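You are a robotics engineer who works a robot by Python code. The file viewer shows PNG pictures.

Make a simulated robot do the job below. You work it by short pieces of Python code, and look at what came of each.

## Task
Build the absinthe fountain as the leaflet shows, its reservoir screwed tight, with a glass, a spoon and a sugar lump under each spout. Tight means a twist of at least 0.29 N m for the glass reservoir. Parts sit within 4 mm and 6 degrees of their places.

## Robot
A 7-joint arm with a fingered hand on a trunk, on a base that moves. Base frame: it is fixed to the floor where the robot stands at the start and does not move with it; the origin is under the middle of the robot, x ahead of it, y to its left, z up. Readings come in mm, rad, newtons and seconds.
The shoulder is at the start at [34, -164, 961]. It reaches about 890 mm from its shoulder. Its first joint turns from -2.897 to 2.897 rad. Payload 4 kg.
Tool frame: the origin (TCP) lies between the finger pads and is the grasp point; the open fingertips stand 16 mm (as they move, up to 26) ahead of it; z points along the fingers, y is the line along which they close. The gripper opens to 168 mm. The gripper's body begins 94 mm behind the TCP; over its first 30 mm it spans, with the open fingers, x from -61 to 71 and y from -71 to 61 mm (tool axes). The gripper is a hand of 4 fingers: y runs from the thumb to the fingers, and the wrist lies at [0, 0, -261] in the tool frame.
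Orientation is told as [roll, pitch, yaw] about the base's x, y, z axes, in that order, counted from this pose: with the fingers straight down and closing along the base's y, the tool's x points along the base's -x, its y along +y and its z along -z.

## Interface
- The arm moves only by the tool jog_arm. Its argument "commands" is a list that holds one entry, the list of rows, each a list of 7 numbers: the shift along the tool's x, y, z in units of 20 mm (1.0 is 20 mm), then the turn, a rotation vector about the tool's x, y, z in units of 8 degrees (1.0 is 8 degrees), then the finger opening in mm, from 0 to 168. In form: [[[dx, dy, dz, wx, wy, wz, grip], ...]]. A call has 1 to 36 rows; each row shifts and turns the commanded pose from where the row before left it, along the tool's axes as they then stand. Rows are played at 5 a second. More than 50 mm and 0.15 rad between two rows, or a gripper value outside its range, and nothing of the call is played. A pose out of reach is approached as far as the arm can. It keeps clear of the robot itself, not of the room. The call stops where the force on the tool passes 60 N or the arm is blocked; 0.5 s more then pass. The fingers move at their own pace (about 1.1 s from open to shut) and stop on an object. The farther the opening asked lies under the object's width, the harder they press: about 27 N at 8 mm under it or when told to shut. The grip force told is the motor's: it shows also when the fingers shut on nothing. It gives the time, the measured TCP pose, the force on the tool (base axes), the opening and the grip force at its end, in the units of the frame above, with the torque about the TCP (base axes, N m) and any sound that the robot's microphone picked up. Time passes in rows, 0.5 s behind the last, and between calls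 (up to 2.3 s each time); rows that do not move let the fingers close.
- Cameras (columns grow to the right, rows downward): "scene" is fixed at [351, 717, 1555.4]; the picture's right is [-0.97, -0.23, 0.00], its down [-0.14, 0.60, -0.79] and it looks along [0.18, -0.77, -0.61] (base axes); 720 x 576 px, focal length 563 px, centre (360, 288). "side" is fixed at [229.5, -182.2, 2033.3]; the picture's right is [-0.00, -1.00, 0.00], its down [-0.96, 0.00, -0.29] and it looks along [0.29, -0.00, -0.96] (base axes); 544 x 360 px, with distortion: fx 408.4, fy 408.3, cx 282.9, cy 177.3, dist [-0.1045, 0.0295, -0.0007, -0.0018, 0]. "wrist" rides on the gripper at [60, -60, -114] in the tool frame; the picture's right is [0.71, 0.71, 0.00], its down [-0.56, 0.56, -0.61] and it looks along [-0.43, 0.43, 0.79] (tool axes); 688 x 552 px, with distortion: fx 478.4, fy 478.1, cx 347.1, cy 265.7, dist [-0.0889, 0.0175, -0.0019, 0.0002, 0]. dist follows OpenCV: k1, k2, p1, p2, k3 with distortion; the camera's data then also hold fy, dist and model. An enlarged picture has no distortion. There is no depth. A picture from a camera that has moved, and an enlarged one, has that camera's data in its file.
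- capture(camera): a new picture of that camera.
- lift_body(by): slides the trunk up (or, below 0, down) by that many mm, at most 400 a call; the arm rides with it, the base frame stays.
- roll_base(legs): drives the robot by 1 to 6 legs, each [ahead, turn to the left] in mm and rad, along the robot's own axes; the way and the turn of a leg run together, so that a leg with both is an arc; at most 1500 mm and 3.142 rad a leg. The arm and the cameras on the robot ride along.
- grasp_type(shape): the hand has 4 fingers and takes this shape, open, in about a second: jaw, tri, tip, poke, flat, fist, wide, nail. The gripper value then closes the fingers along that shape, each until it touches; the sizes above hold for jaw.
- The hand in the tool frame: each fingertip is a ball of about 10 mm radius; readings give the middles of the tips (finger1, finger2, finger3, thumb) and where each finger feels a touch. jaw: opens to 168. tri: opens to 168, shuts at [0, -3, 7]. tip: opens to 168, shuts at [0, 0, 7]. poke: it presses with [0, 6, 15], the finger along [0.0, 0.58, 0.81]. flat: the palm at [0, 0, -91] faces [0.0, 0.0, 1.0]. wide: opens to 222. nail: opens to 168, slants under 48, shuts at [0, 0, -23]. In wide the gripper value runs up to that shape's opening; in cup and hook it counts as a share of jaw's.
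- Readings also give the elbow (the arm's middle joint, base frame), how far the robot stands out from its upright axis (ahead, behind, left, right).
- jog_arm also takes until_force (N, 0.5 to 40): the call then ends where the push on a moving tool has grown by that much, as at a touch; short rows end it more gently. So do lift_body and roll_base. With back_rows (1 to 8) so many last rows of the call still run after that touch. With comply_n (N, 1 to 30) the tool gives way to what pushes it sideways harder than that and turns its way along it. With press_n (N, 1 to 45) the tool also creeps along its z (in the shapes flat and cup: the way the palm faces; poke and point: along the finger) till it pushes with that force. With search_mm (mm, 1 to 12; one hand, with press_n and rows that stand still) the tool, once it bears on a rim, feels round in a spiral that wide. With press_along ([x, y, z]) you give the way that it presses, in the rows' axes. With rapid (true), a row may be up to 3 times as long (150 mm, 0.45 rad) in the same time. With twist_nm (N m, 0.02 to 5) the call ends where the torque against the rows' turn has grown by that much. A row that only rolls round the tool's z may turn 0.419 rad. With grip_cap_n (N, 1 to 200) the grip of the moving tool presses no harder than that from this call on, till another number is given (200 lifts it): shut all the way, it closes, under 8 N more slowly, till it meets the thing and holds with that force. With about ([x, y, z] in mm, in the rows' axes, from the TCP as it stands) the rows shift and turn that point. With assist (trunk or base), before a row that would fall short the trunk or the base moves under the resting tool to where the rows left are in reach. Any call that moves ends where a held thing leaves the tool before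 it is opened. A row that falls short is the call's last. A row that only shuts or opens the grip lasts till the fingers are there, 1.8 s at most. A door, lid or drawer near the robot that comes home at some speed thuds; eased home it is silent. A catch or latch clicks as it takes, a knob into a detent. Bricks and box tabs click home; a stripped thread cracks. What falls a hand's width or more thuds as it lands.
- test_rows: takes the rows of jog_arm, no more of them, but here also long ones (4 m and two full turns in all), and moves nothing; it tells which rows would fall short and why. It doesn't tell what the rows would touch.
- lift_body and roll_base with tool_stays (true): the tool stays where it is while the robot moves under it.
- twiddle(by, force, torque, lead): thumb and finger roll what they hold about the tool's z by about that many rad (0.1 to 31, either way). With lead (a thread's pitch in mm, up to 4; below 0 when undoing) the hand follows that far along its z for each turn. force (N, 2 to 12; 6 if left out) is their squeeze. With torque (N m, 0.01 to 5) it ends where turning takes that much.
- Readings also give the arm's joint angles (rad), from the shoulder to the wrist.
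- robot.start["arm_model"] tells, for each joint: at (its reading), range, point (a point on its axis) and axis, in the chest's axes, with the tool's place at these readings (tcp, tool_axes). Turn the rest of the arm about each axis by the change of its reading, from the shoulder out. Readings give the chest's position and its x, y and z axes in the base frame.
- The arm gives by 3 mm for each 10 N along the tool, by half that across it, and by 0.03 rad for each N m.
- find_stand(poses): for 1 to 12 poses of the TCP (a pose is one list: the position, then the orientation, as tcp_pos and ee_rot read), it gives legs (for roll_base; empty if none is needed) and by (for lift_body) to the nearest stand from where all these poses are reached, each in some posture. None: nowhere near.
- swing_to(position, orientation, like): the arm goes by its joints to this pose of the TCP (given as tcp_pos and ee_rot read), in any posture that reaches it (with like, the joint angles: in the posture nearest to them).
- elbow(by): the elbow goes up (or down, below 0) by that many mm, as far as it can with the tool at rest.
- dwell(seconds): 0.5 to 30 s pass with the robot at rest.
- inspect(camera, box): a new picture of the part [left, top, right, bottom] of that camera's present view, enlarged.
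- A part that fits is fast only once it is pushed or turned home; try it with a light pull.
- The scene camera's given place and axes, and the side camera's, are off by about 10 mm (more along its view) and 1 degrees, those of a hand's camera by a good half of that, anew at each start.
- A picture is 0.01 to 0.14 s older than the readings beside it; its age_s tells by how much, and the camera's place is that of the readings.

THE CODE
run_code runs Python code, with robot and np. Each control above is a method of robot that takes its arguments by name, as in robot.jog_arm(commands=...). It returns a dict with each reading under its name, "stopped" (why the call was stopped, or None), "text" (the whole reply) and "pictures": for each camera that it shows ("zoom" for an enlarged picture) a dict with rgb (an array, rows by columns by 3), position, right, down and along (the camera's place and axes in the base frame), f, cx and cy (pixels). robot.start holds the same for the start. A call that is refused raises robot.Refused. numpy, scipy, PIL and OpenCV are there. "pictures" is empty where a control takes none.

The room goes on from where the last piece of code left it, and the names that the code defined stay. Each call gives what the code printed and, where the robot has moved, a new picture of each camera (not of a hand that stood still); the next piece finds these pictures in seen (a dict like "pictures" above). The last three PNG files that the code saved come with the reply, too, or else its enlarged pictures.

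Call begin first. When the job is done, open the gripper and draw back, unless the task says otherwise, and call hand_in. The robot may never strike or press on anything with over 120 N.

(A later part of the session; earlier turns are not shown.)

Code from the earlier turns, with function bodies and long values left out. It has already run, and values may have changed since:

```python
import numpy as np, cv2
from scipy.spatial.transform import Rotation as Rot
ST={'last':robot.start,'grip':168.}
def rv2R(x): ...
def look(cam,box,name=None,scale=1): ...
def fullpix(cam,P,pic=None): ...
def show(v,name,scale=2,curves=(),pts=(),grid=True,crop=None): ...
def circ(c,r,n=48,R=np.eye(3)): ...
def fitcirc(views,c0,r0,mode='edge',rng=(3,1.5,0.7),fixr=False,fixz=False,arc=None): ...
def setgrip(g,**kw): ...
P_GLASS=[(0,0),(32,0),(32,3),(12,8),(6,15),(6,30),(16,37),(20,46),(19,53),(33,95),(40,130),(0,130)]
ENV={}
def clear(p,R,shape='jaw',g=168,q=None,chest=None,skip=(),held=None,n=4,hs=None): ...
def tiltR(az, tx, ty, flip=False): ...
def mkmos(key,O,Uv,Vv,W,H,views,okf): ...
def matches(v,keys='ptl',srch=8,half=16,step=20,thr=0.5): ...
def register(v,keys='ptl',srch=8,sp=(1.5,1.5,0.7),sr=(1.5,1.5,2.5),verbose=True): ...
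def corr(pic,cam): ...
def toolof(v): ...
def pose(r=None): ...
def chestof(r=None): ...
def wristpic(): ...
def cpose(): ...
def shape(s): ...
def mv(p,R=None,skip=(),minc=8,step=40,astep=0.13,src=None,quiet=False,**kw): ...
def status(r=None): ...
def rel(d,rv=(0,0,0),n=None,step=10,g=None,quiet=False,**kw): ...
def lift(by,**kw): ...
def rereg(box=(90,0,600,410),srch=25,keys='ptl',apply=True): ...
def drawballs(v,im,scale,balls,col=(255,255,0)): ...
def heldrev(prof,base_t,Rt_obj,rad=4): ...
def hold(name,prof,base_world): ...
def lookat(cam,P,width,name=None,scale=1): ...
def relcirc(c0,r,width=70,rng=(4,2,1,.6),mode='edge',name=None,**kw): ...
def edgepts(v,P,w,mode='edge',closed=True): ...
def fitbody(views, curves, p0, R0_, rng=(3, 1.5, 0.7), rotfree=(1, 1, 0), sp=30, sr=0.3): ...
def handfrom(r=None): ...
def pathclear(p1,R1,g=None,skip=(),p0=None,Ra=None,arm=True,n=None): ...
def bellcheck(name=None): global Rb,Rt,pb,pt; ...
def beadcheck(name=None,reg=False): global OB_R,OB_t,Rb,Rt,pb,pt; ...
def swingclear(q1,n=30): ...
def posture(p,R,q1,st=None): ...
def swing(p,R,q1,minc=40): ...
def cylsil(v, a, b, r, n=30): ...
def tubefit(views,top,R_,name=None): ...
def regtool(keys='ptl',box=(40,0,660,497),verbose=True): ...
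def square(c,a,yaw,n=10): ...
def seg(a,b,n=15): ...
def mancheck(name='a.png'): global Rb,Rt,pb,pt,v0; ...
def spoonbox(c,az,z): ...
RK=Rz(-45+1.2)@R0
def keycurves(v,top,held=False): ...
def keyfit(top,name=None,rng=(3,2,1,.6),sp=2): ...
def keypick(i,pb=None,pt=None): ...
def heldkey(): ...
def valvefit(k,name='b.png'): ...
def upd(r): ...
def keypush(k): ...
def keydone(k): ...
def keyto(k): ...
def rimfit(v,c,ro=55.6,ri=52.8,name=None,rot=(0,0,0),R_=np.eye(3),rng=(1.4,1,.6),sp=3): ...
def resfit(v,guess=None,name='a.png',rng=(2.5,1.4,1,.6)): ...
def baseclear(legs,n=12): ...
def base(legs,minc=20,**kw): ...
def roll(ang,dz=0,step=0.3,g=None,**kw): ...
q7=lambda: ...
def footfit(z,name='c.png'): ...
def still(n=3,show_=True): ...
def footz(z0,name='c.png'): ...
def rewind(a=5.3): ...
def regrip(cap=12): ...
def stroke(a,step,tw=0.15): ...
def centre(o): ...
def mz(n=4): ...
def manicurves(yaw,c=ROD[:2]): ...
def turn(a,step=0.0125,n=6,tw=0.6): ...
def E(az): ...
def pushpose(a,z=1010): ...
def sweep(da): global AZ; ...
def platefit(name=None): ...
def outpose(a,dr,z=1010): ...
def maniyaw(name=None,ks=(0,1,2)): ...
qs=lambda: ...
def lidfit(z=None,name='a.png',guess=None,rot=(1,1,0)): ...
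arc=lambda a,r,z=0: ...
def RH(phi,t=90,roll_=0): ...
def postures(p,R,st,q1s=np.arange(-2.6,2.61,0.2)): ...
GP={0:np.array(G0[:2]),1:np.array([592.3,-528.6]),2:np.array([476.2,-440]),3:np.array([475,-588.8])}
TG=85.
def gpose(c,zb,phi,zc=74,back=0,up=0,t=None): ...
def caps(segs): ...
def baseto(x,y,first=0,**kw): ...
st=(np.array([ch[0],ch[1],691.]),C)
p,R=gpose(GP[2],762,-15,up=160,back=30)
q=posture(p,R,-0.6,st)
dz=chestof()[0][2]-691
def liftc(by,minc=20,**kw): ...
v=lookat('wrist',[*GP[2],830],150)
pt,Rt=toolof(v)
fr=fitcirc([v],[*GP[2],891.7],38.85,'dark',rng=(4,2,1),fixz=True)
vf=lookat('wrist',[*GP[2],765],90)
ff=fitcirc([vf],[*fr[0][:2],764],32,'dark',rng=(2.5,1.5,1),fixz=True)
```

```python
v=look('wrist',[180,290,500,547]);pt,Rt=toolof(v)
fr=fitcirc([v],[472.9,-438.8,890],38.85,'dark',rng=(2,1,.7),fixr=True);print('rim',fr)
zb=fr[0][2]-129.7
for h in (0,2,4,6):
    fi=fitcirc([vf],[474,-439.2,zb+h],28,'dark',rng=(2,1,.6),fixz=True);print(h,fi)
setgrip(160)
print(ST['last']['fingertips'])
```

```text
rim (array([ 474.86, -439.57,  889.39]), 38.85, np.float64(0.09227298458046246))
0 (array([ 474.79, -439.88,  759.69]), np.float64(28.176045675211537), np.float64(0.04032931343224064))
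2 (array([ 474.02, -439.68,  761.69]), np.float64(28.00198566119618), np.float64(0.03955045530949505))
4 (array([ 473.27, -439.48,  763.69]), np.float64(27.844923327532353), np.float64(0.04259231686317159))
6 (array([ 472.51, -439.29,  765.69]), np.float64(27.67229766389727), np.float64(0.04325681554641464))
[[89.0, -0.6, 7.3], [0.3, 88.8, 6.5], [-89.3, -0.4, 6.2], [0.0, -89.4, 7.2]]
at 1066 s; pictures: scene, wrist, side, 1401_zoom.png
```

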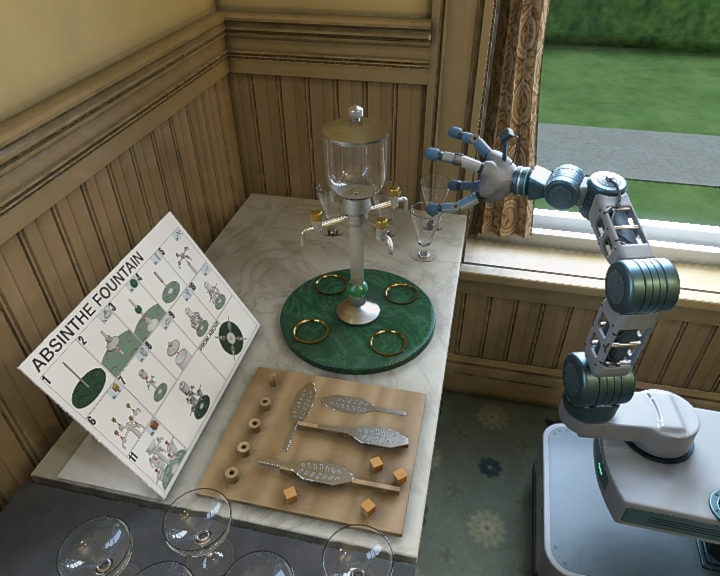

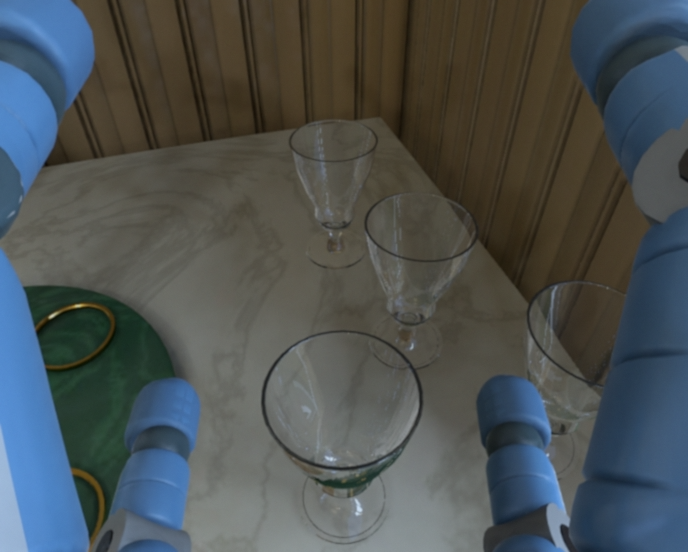

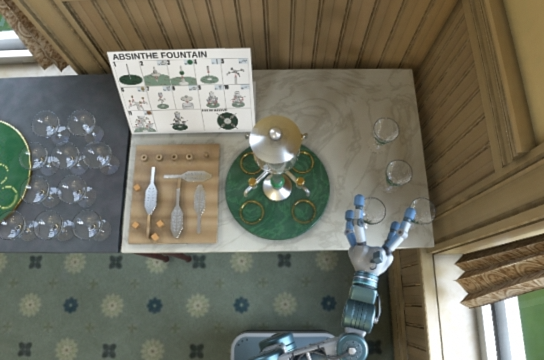

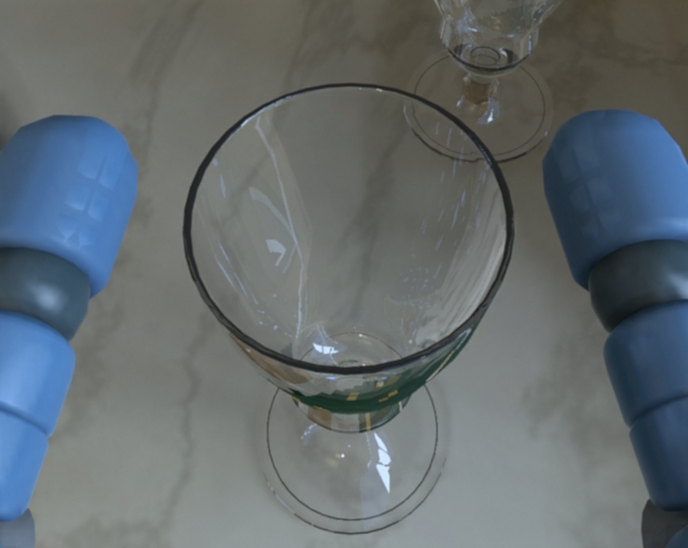

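```python
CG=[(circ([0,0,129.7],38.85,90),'dark',True),(circ([0,0,0],28.2,70),'dark',True)]
def glassfit(p0,R0_=np.eye(3),name='a.png',rot=(0,0,0),rng=(4,2.5,1.4,.9),scene=False,sr=.05):
    v=look('wrist',[95,0,595,401]) if fullpix('wrist',p0,wristpic())[0][0][1]<370 else look('wrist',[95,150,595,551])
    vf=lookat('wrist',p0+[0,0,3],100);vf['p']=v['p'];vf['R']=v['R'];pt,Rt=toolof(v)
    pb,Rb,e=fitbody([v,vf],CG,p0,R0_,rng=rng,rotfree=rot,sp=4,sr=sr)
    if name: show(v,name,1.3,[pb+c[0]@Rb.T for c in CG])
    print('glass',pb,'axis',Rb[:2,2]*1000,'e %.2f'%e,'| tcp',pt,'tool axis',Rt[:,2])
    return pb,Rb,pt,Rt
def relto(p,R,pt,Rt,**kw):
    return rel(p-pt,Rot.from_matrix(R@Rt.T).as_rotvec(),**kw)
PH=-15
o=glassfit(np.array([474.8,-439.7,759.7]));pb,Rb,pt,Rt=o
p,R=gpose(pb,pb[2],PH,up=160);relto(p,R,pt,Rt,step=15)
print(pathclear(*gpose(GP[2],762,PH,up=30)))
rel([0,0,-130],step=10,until_force=3)
o=glassfit(pb);pb,Rb,pt,Rt=o;print('err',gpose(pb,pb[2],PH,up=30)[0]-pt)
```

```text
glass [ 474.68 -439.71  759.93] axis [0. 0.] e 0.12 | tcp [ 441.72 -429.74  999.27] tool axis [ 0.96 -0.26 -0.09]
t 1067.6 p [ 470.91 -439.83  994.2 ] z [ 0.96 -0.26 -0.09] F [-0.3, 0.1, 0.0] M [-0.02, 0.02, 0.0] w 159.7 gf 0.1 q [-0.17  1.31 -0.16  1.62 -0.89  0.15  2.44] 
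[(12.6, 'glass2', 'f3t', 0.27), (31.0, 'table', 'f3t', 1.0), (40.7, 'glass3', 'f2t', 0.27), (55.8, 'plate', 'f3t', 1.0)]
t 1073.2 p [ 470.71 -440.43  863.9 ] z [ 0.96 -0.25 -0.09] F [0.5, -0.4, -0.4] M [-0.02, 0.01, -0.02] w 159.7 gf 0.2 q [-0.24  1.4  -0.11  2.07 -0.91 -0.16  2.05] 
glass [ 475.47 -439.92  760.96] axis [0. 0.] e 0.08 | tcp [ 470.37 -440.7   864.77] tool axis [ 0.96 -0.26 -0.09]
err [0.29 2.07 0.63]
at 1073 s; pictures: scene, wrist, side, a.png
```

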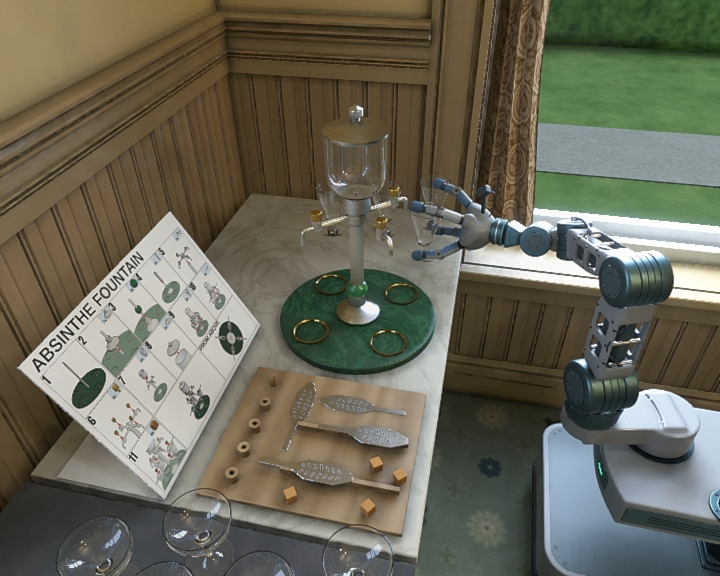

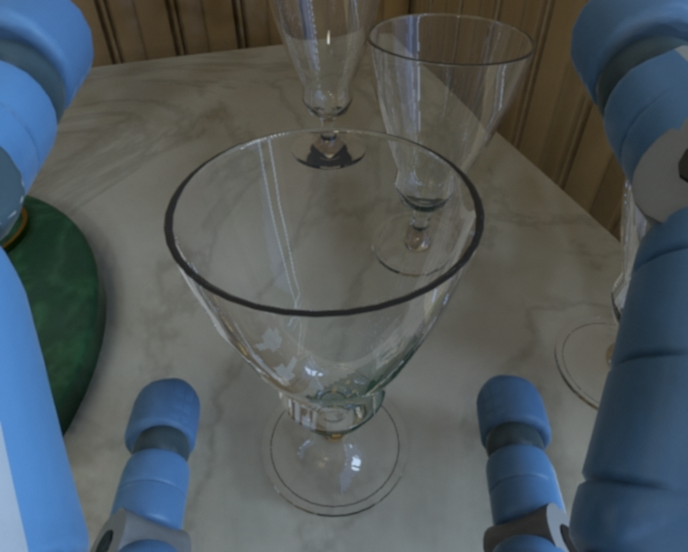

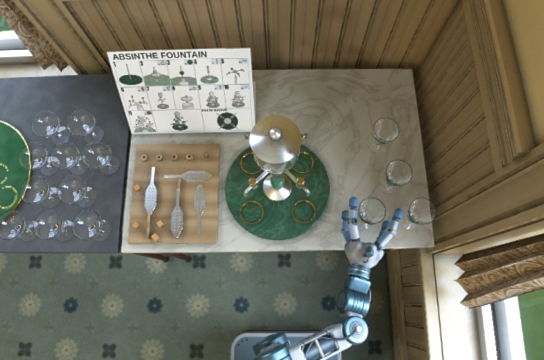

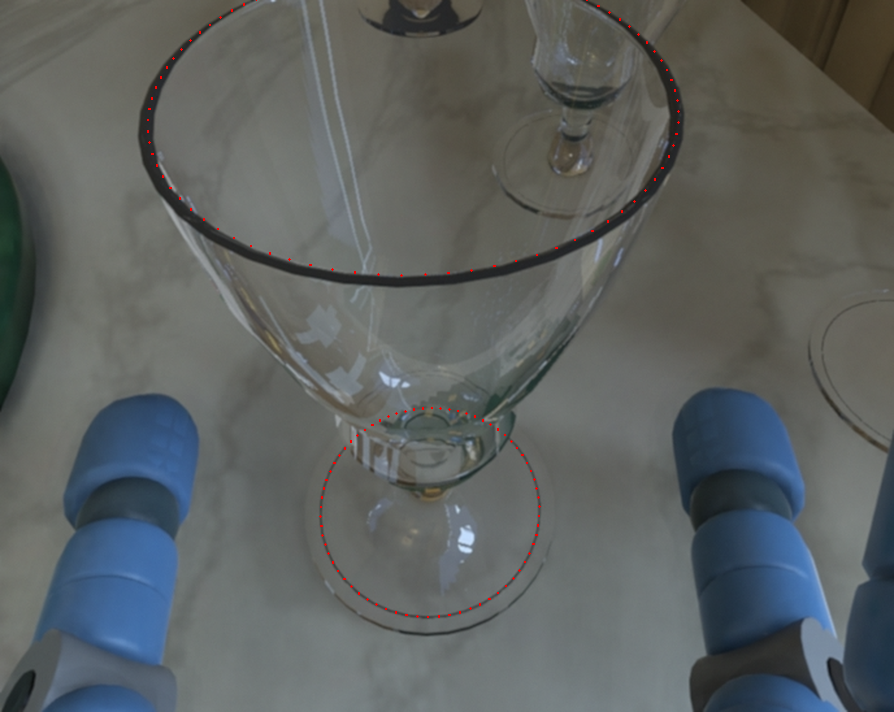

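```python
def glassfit(p0,R0_=np.eye(3),name='a.png',rot=(1,1,0),rng=(3,2,1.4,.9),sr=.03):
    v=look('wrist',[45,0,645,481]) if fullpix('wrist',p0,wristpic())[0][0][1]<410 else look('wrist',[45,70,645,551])
    vf=lookat('wrist',p0+[0,0,3],100);vf['p']=v['p'];vf['R']=v['R'];pt,Rt=toolof(v)
    pb,Rb,e=fitbody([v,vf],CG,p0,R0_,rng=rng,rotfree=rot,sp=4,sr=sr)
    if name: show(v,name,1.3,[pb+c[0]@Rb.T for c in CG])
    print('glass',pb,'axis',Rb[:2,2]*1000,'e %.2f'%e,'| tcp',pt,'tool axis',Rt[:,2])
    return pb,Rb,pt,Rt
def gerr(o,up):
    pb,Rb,pt,Rt=o;c=pb+Rb[:,2]*90;return gpose(c,pb[2],PH,up=up)[0]-pt
rel(gerr(o,30),n=1,quiet=True);setgrip(136)
rel([0,0,-20],step=4,until_force=2.5,quiet=True)
o=glassfit(pb,name=None);d=gerr(o,10);print('err',d)
rel(d,n=1,quiet=True);setgrip(126)
rel([0,0,-10],step=2,until_force=2.5)
o=glassfit(o[0]);print('err',gerr(o,0),ST['last']['fingertips'])
vc=lookat('scene',[*GP[2],830],260,'c.png',1.3)
```

```text
glass [ 474.58 -439.84  759.91] axis [-5.42  5.08] e 0.09 | tcp [ 469.   -439.14  844.58] tool axis [ 0.96 -0.26 -0.09]
err [ 0.28  1.04 -0.23]
t 1079.2 p [ 470.31 -439.13  834.3 ] z [ 0.96 -0.26 -0.09] F [-1.3, 0.2, -0.1] M [-0.01, -0.02, -0.01] w 126.4 gf 0.1 q [-0.25  1.41 -0.07  2.15 -0.93 -0.23  1.96] 
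glass [ 474.79 -438.67  760.06] axis [-7.5   3.47] e 0.12 | tcp [ 470.06 -437.28  834.15] tool axis [ 0.96 -0.25 -0.09]
err [-0.76  0.21  0.35] [[72.1, 0.5, 7.4], [0.8, 71.9, 7.3], [-71.6, -0.3, 7.1], [0.6, -71.6, 6.5]]
at 1079 s; pictures: scene, wrist, side, a.png, c.png
```

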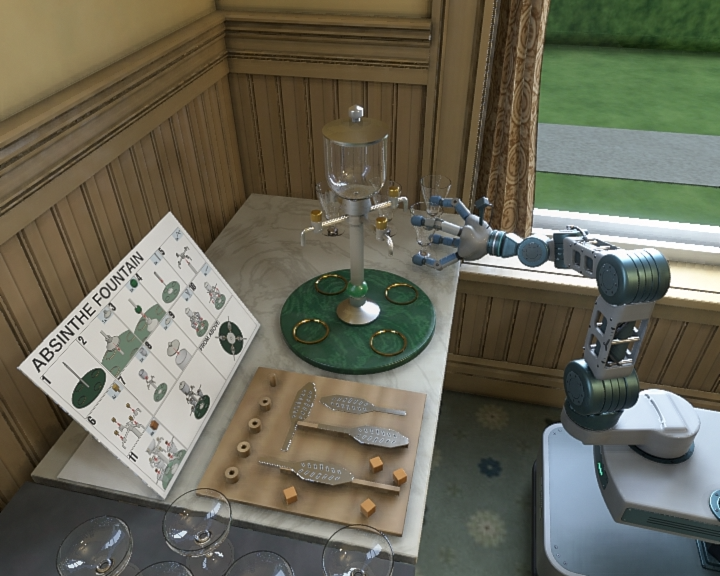

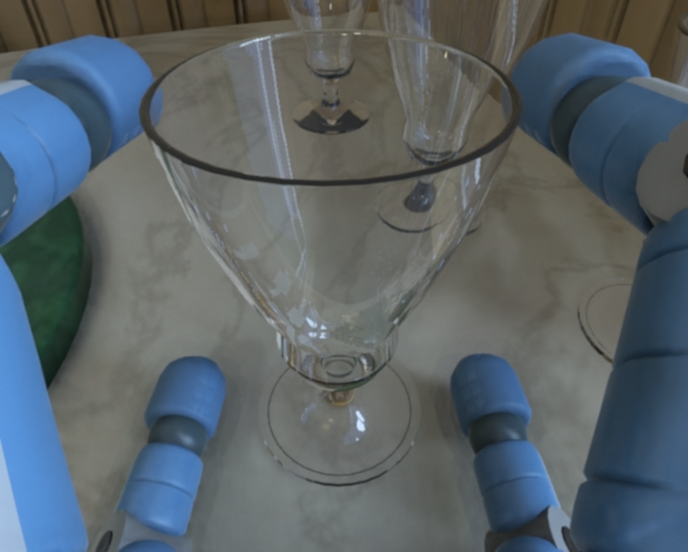

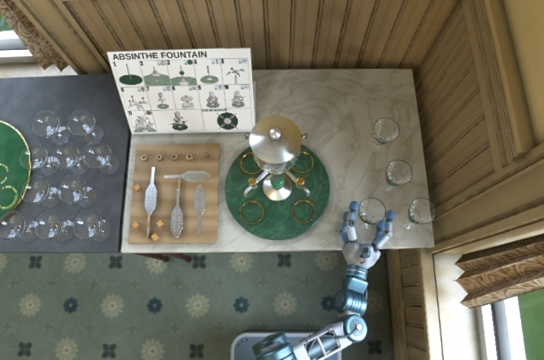

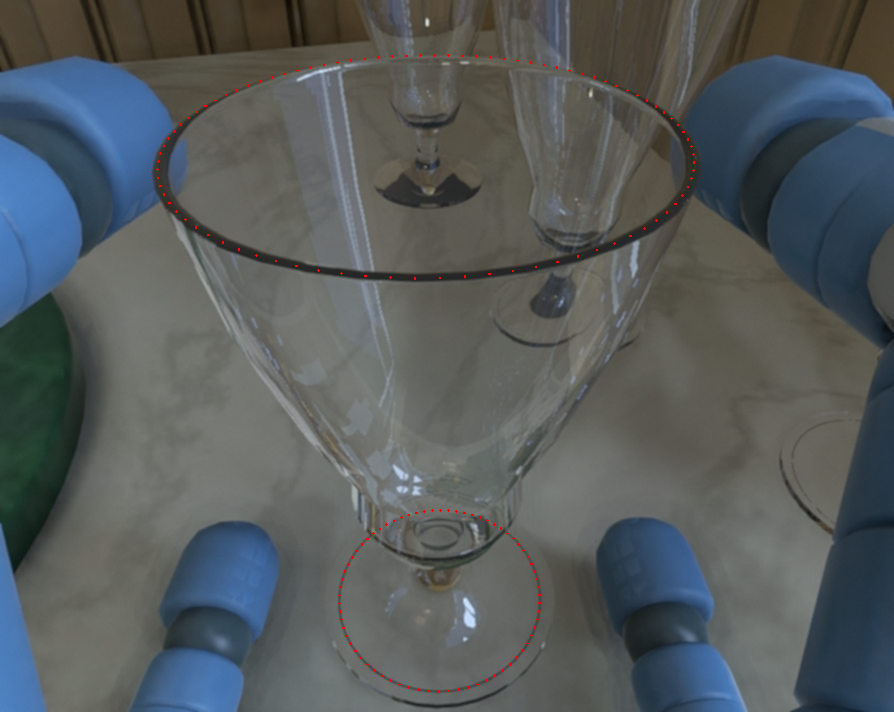

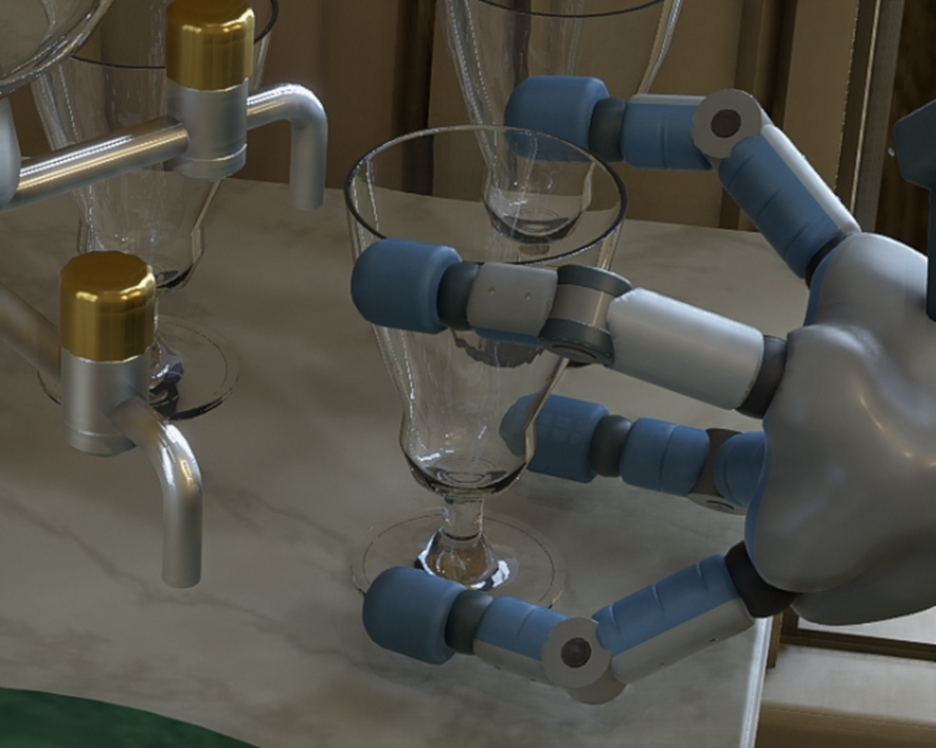

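```python
setgrip(0,grip_cap_n=5);still(4);print(ST['last']['fingertips'])
o=glassfit(o[0])
vc=lookat('scene',[*GP[2],830],260,'c.png',1.3)
```

```text
t 1082.2 p [ 470.31 -439.53  833.9 ] z [ 0.96 -0.26 -0.09] F [0.05, 0.27, -0.1] M [0.01, 0.0, 0.03] w 86.6 gf 0.1 q [-0.25  1.41 -0.07  2.15 -0.93 -0.24  1.95] 
    touch : [[61.3, -7.2, 2.9], None, None, [7.4, -53.4, 6.1]]
[[65.8, 0.8, 6.4], [0.5, 41.2, 6.9], [-36.0, 0.3, 6.1], [0.1, -57.1, 6.5]]
glass [ 471.85 -436.99  759.96] axis [  6.2  -17.76] e 0.25 | tcp [ 469.82 -437.4   834.31] tool axis [ 0.96 -0.26 -0.09]
at 1082 s; pictures: scene, wrist, side, a.png, c.png
```

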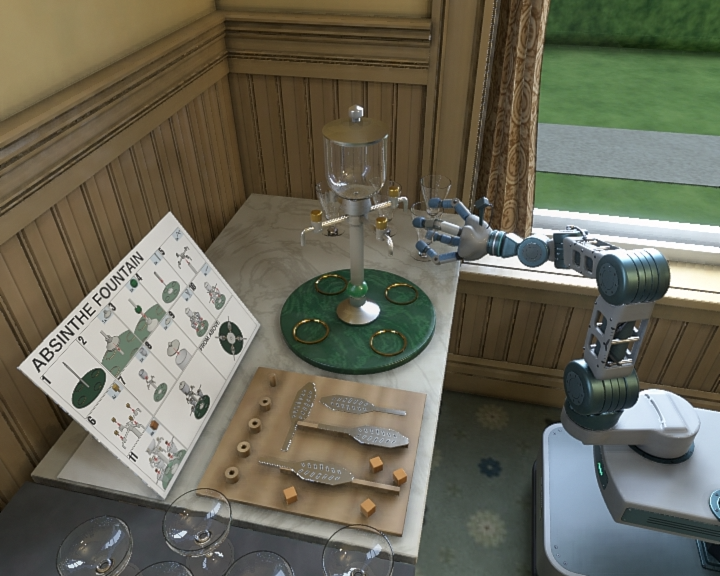

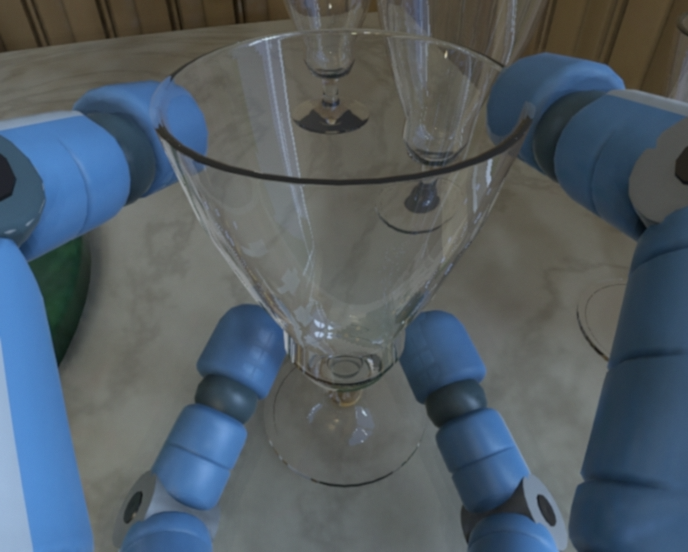

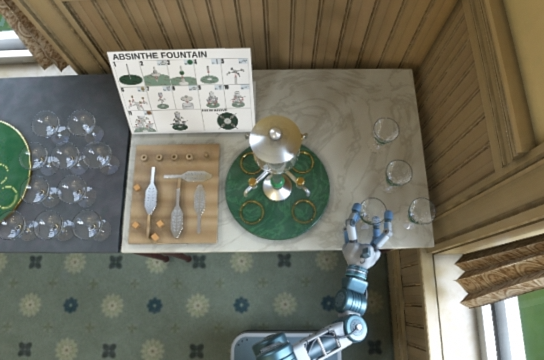

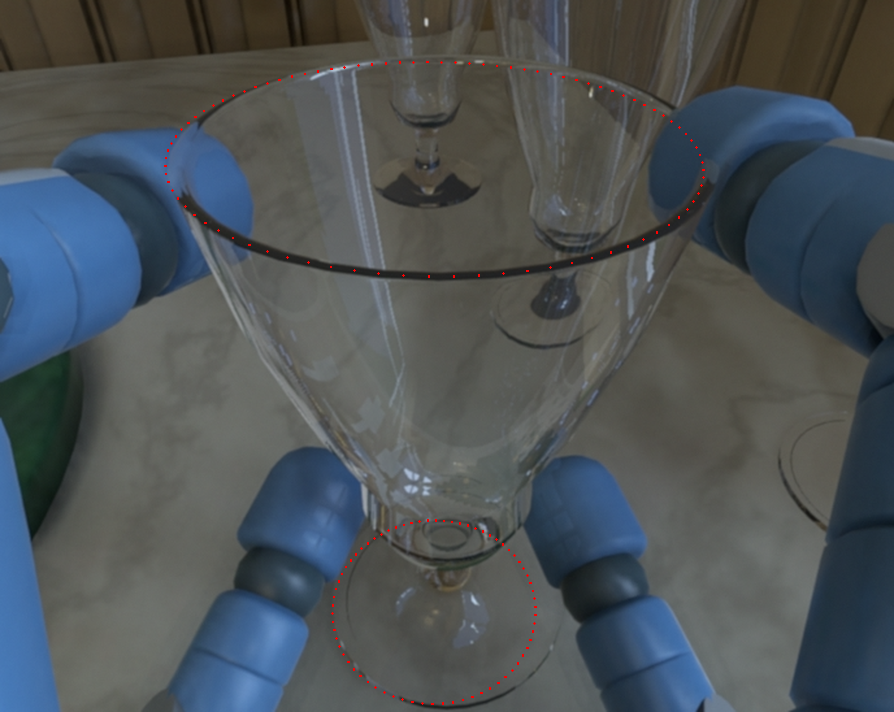

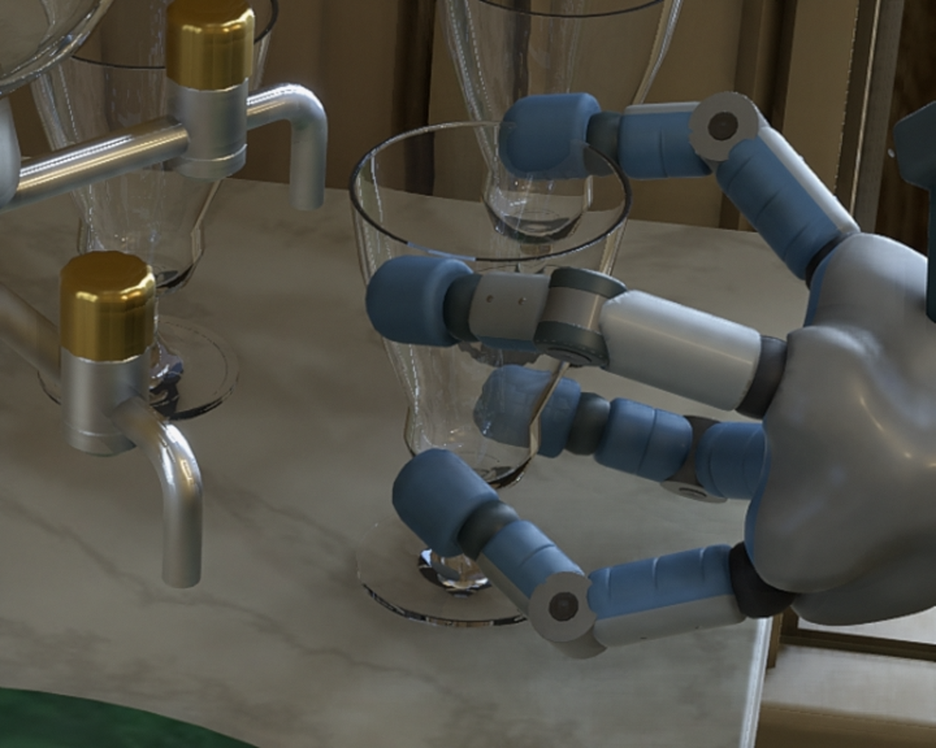

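```python
still(5);print(ST['last']['fingertips'])
setgrip(0,grip_cap_n=8);still(4);print(ST['last']['fingertips'])
o=glassfit(np.array([474,-441.,760]),rng=(2,1.4,.9))
vc=lookat('scene',[*GP[2],830],260,'c.png',1.3)
```

```text
t 1083.4 p [ 470.41 -439.33  834.2 ] z [ 0.96 -0.26 -0.08] F [0.1, 0.13, 0.11] M [0.02, 0.01, 0.0] w 84.0 gf 5.2 q [-0.25  1.41 -0.07  2.15 -0.93 -0.24  1.95] 
    touch : [[60.1, -7.3, 2.5], [-5.3, 33.8, 5.9], [-26.8, 4.7, 6.3], [5.7, -52.8, 6.9]]
[[64.6, -0.2, 6.1], [0.2, 40.6, 6.1], [-34.4, 0.2, 6.0], [-0.2, -55.5, 7.7]]
t 1084.8 p [ 470.41 -439.33  834.2 ] z [ 0.96 -0.26 -0.08] F [0.05, 0.06, 0.19] M [-0.03, 0.0, 0.0] w 83.1 gf 7.7 q [-0.25  1.41 -0.07  2.15 -0.93 -0.24  1.95] 
    touch : [[61.1, -5.8, 2.6], [-4.2, 33.2, 5.2], [-26.6, 3.2, 7.2], [5.9, -52.6, 6.1]]
[[64.2, 0.5, 6.9], [-0.2, 39.0, 6.4], [-32.6, -0.2, 5.8], [1.0, -56.1, 5.4]]
glass [ 474.35 -442.26  761.06] axis [-6.57 12.93] e 0.22 | tcp [ 469.97 -437.28  834.72] tool axis [ 0.96 -0.26 -0.08]
at 1085 s; pictures: scene, wrist, side, a.png, c.png
```

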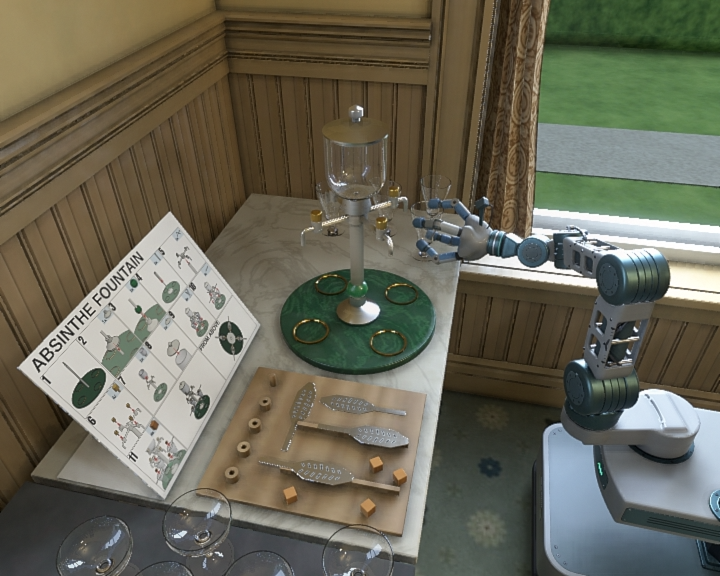

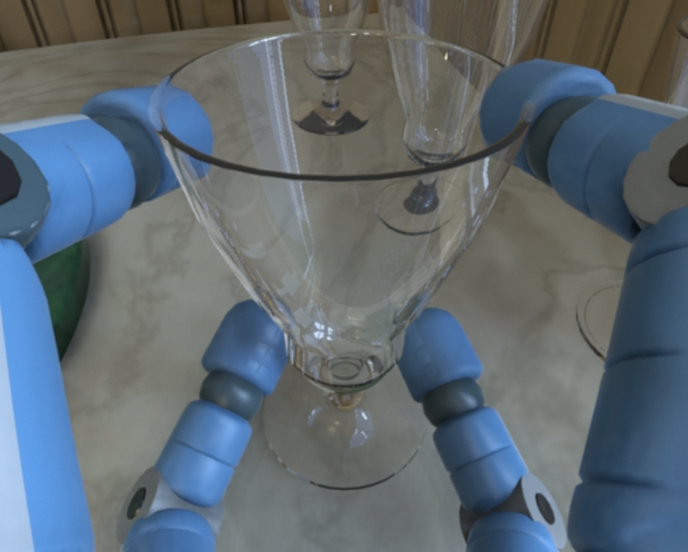

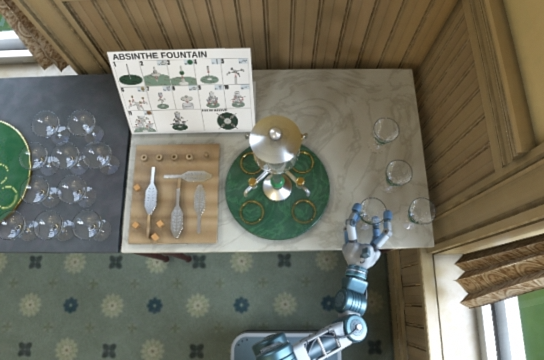

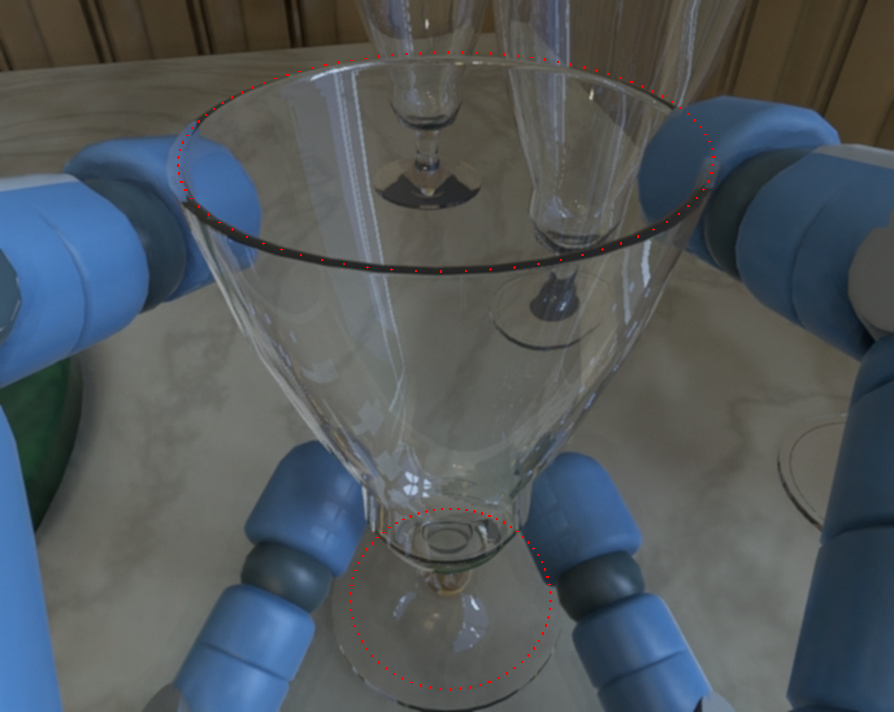

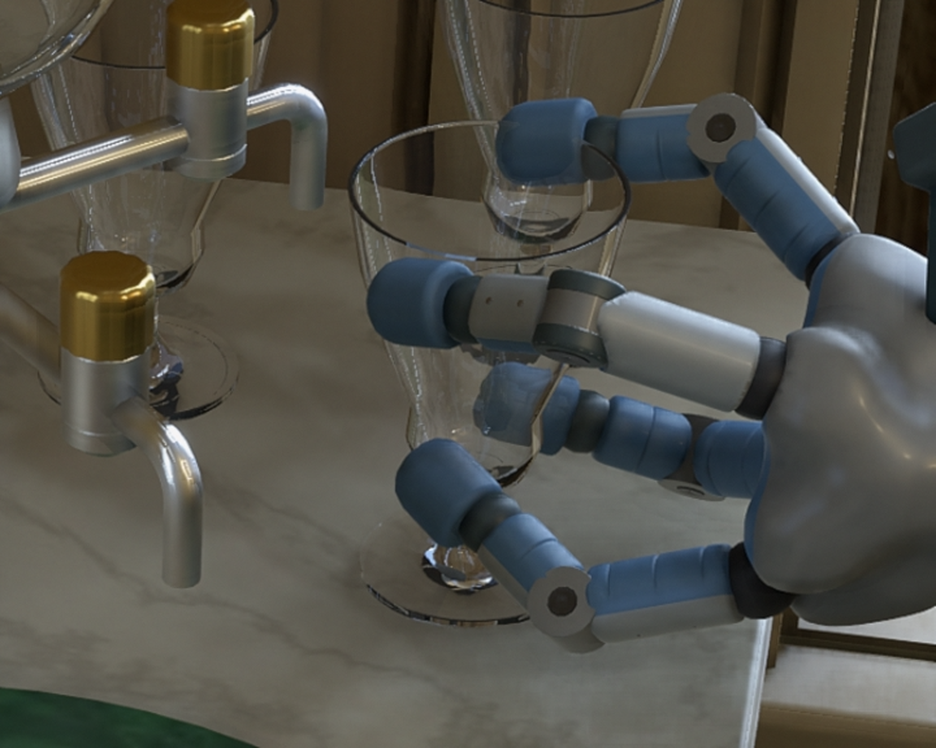

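```python
def heldglass(name='a.png',rng=(3,2,1.2,.8)):
    v=look('wrist',[45,0,645,481]);pt,Rt=toolof(v)
    p0=pt+Rt@GH[0];Rg=Rt@GH[1]
    vf=lookat('wrist',p0+[0,0,3],100);vf['p']=v['p'];vf['R']=v['R']
    w=Rg.T@(v['p']-p0);a0=np.arctan2(w[1],w[0]);A=lambda a,b,n:np.radians(np.linspace(a,b,n))+a0
    C=[(arc(A(-65,65,50),38.85,129.7),'dark',False),(arc(A(100,130,14),38.85,129.7),'dark',False),(arc(A(230,260,14),38.85,129.7),'dark',False),(arc(A(-65,65,50),31.9,0.3),'dark',False)]
    pb,Rb,e=fitbody([v,vf],C,p0,Rg,rng=rng,rotfree=(1,1,0),sp=4,sr=.06)
    GH[0]=Rt.T@(pb-pt);GH[1]=Rt.T@Rb
    if name: show(v,name,1.3,[pb+c[0]@Rb.T for c in C])
    print('held glass',pb,'axis',Rb[:2,2]*1000,'e %.2f'%e,'tool',GH[0],'tcp',pt);return pb,Rb,pt,Rt,vf
pt,Rt=o[2:];GH=[Rt.T@(np.array([473,-440.8,760])-pt),Rt.T]
h=heldglass(None)
rel([0,0,20],step=4,quiet=True);still(4)
h=heldglass();show(h[4],'b.png',1.3,[h[0]+circ([0,0,0.3],31.9,60)@h[1].T])
p,R=pose();ST['held']=heldrev(P_GLASS,GH[0],GH[1]);ENV.pop('glass2')
```

```text
held glass [ 472.27 -440.9   761.24] axis [3.19 8.44] e 0.10 tool [-49.73  53.46   9.32] tcp [ 469.97 -437.28  834.72]
t 1087.0 p [ 471.11 -438.03  855.2 ] z [ 0.96 -0.26 -0.08] F [-0.15, -0.12, -2.11] M [0.0, 0.01, -0.01] w 83.1 gf 8.4 q [-0.25  1.4  -0.1   2.11 -0.91 -0.19  2.01] 
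    touch : [[60.7, -6.1, 2.9], [-4.2, 33.1, 5.8], [-27.2, 4.1, 5.9], [6.0, -51.9, 5.8]]
held glass [ 473.45 -441.32  780.45] axis [4.82 8.85] e 0.08 tool [-49.73  53.52   9.37] tcp [ 471.22 -437.63  853.98]
at 1087 s; pictures: scene, wrist, side, a.png, b.png
```

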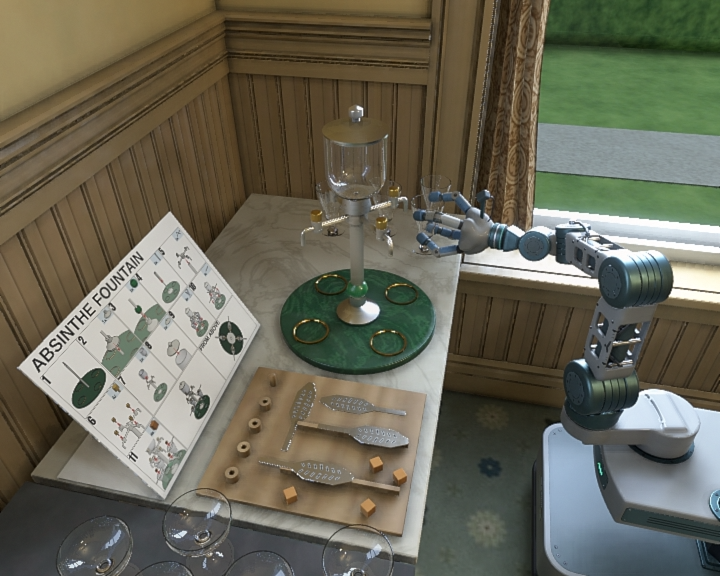

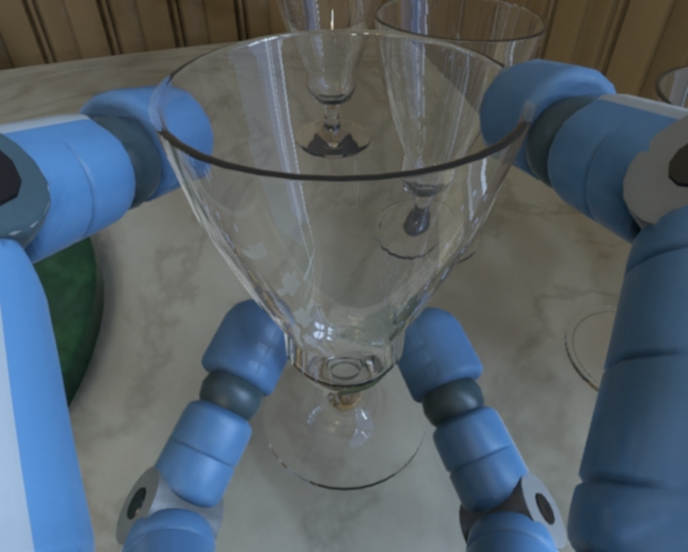

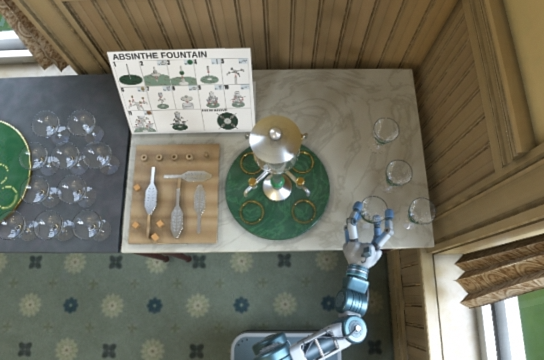

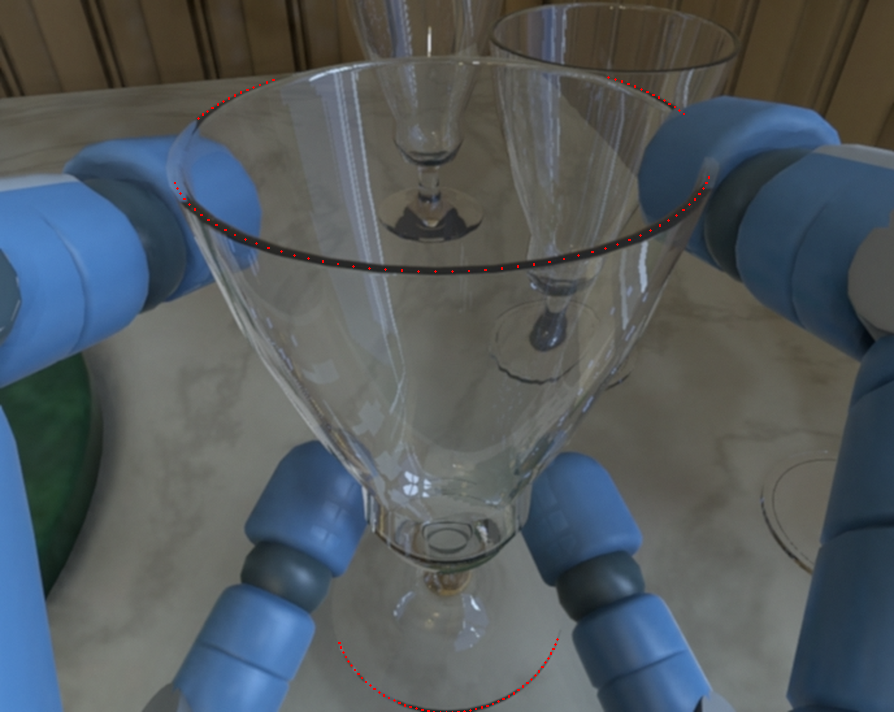

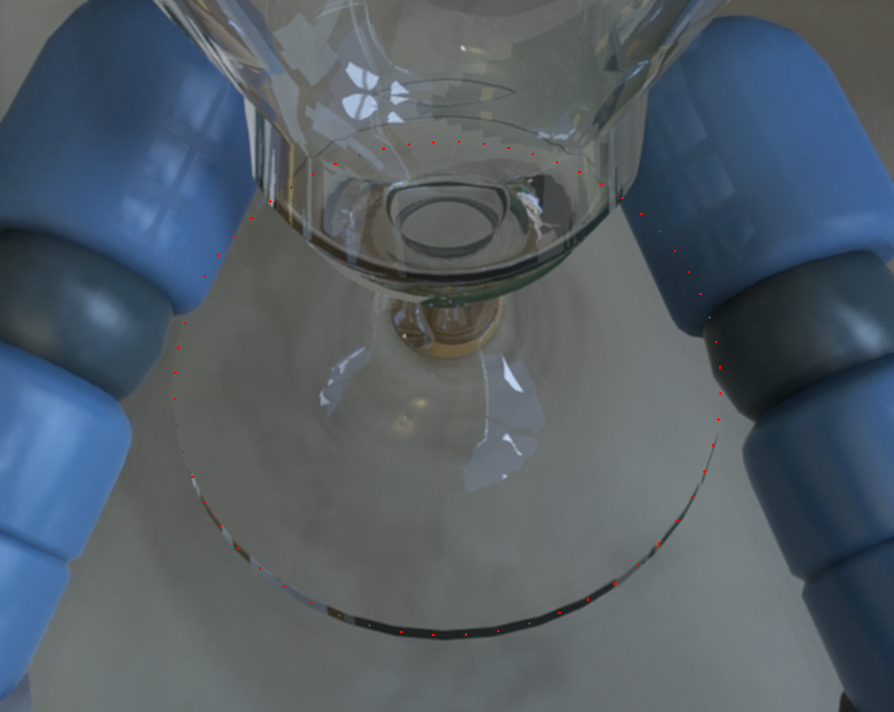

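```python
def heldglass(name='a.png',rng=(3,2,1.2,.8)):
    v=look('wrist',[30,0,660,505]);pt,Rt=toolof(v)
    p0=pt+Rt@GH[0];Rg=Rt@GH[1]
    vf=lookat('wrist',p0+[0,0,-3],115);vf['p']=v['p'];vf['R']=v['R']
    w=Rg.T@(v['p']-p0);a0=np.arctan2(w[1],w[0]);A=lambda a,b,n:np.radians(np.linspace(a,b,n))+a0
    C=[(arc(A(-65,65,50),38.85,129.7),'dark',False),(arc(A(100,130,14),38.85,129.7),'dark',False),(arc(A(230,260,14),38.85,129.7),'dark',False),(arc(A(-65,65,50),31.9,1.3),'dark',False)]
    pb,Rb,e=fitbody([v,vf],C,p0,Rg,rng=rng,rotfree=(1,1,0),sp=4,sr=.06)
    GH[0]=Rt.T@(pb-pt);GH[1]=Rt.T@Rb
    if name: show(v,name,1.3,[pb+c[0]@Rb.T for c in C])
    print('held glass',pb,'axis',Rb[:2,2]*1000,'e %.2f'%e,'tool',GH[0],'tcp',pt);return pb,Rb,pt,Rt,vf
def carry(x,y,z,phi):
    R=RH(phi,TG);a=R@GH[1][:,2];R=rv2R(np.cross(a,[0,0,1]))@R
    return np.array([x,y,z])-R@GH[0],R
h=heldglass(None)
mv(*carry(470,-440,805,-15),step=15,quiet=True)
mv(*carry(465,-300,805,-5),step=25)
mv(*carry(465,-160,805,5),step=25)
mv(*carry(490,-30,805,0),step=25)
```

```text
held glass [ 473.06 -441.18  780.53] axis [6.4  8.38] e 0.06 tool [-49.71  53.47   8.96] tcp [ 471.22 -437.63  853.98]
t 1089.6 p [ 463.44 -298.24  878.1 ] z [ 0.99 -0.09 -0.08] F [0.2, 0.1, -1.4] M [0.0, 0.01, -0.01] w 83.3 gf 7.4 q [-0.39  1.44 -0.36  2.25 -0.97 -0.1   2.1 ] 
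    touch : [[61.2, -5.5, 2.4], [-4.1, 33.3, 5.7], [-27.3, 3.7, 7.1], [6.0, -52.1, 6.6]]
   clr [(26.8, 'plate', 'held', 0.83), (42.0, 'table', 'held', 0.08)]
t 1091.2 p [ 461.08 -157.14  878.8 ] z [ 0.99  0.09 -0.08] F [-0.2, -0.4, -1.5] M [0.02, 0.0, 0.01] w 83.3 gf 7.9 q [-0.66  1.4  -0.44  2.3  -0.84 -0.11  2.15] 
    touch : [[59.3, -5.9, 4.4], [-4.1, 32.6, 5.9], [-26.5, 3.9, 5.5], [6.5, -51.8, 5.8]]
   clr [(26.6, 'plate', 'held', 0.08), (40.9, 'bell', 'held', 0.92)]
t 1092.9 p [486.43 -28.21 878.  ] z [ 1.    0.   -0.08] F [0.4, -0.9, -2.2] M [0.01, -0.02, 0.0] w 82.6 gf 7.9 q [-1.17  1.07 -0.22  2.1   0.09 -0.23  2.39] 
    touch : [[60.2, -5.7, 4.9], [-4.0, 33.7, 5.8], [-26.7, 4.6, 6.1], [5.6, -51.8, 6.8]]
   clr [(26.9, 'plate', 'held', 0.82), (40.7, 'board', 'held', 1.0)]
at 1093 s; pictures: scene, wrist, side, 1443_zoom.png, 1444_zoom.png
```

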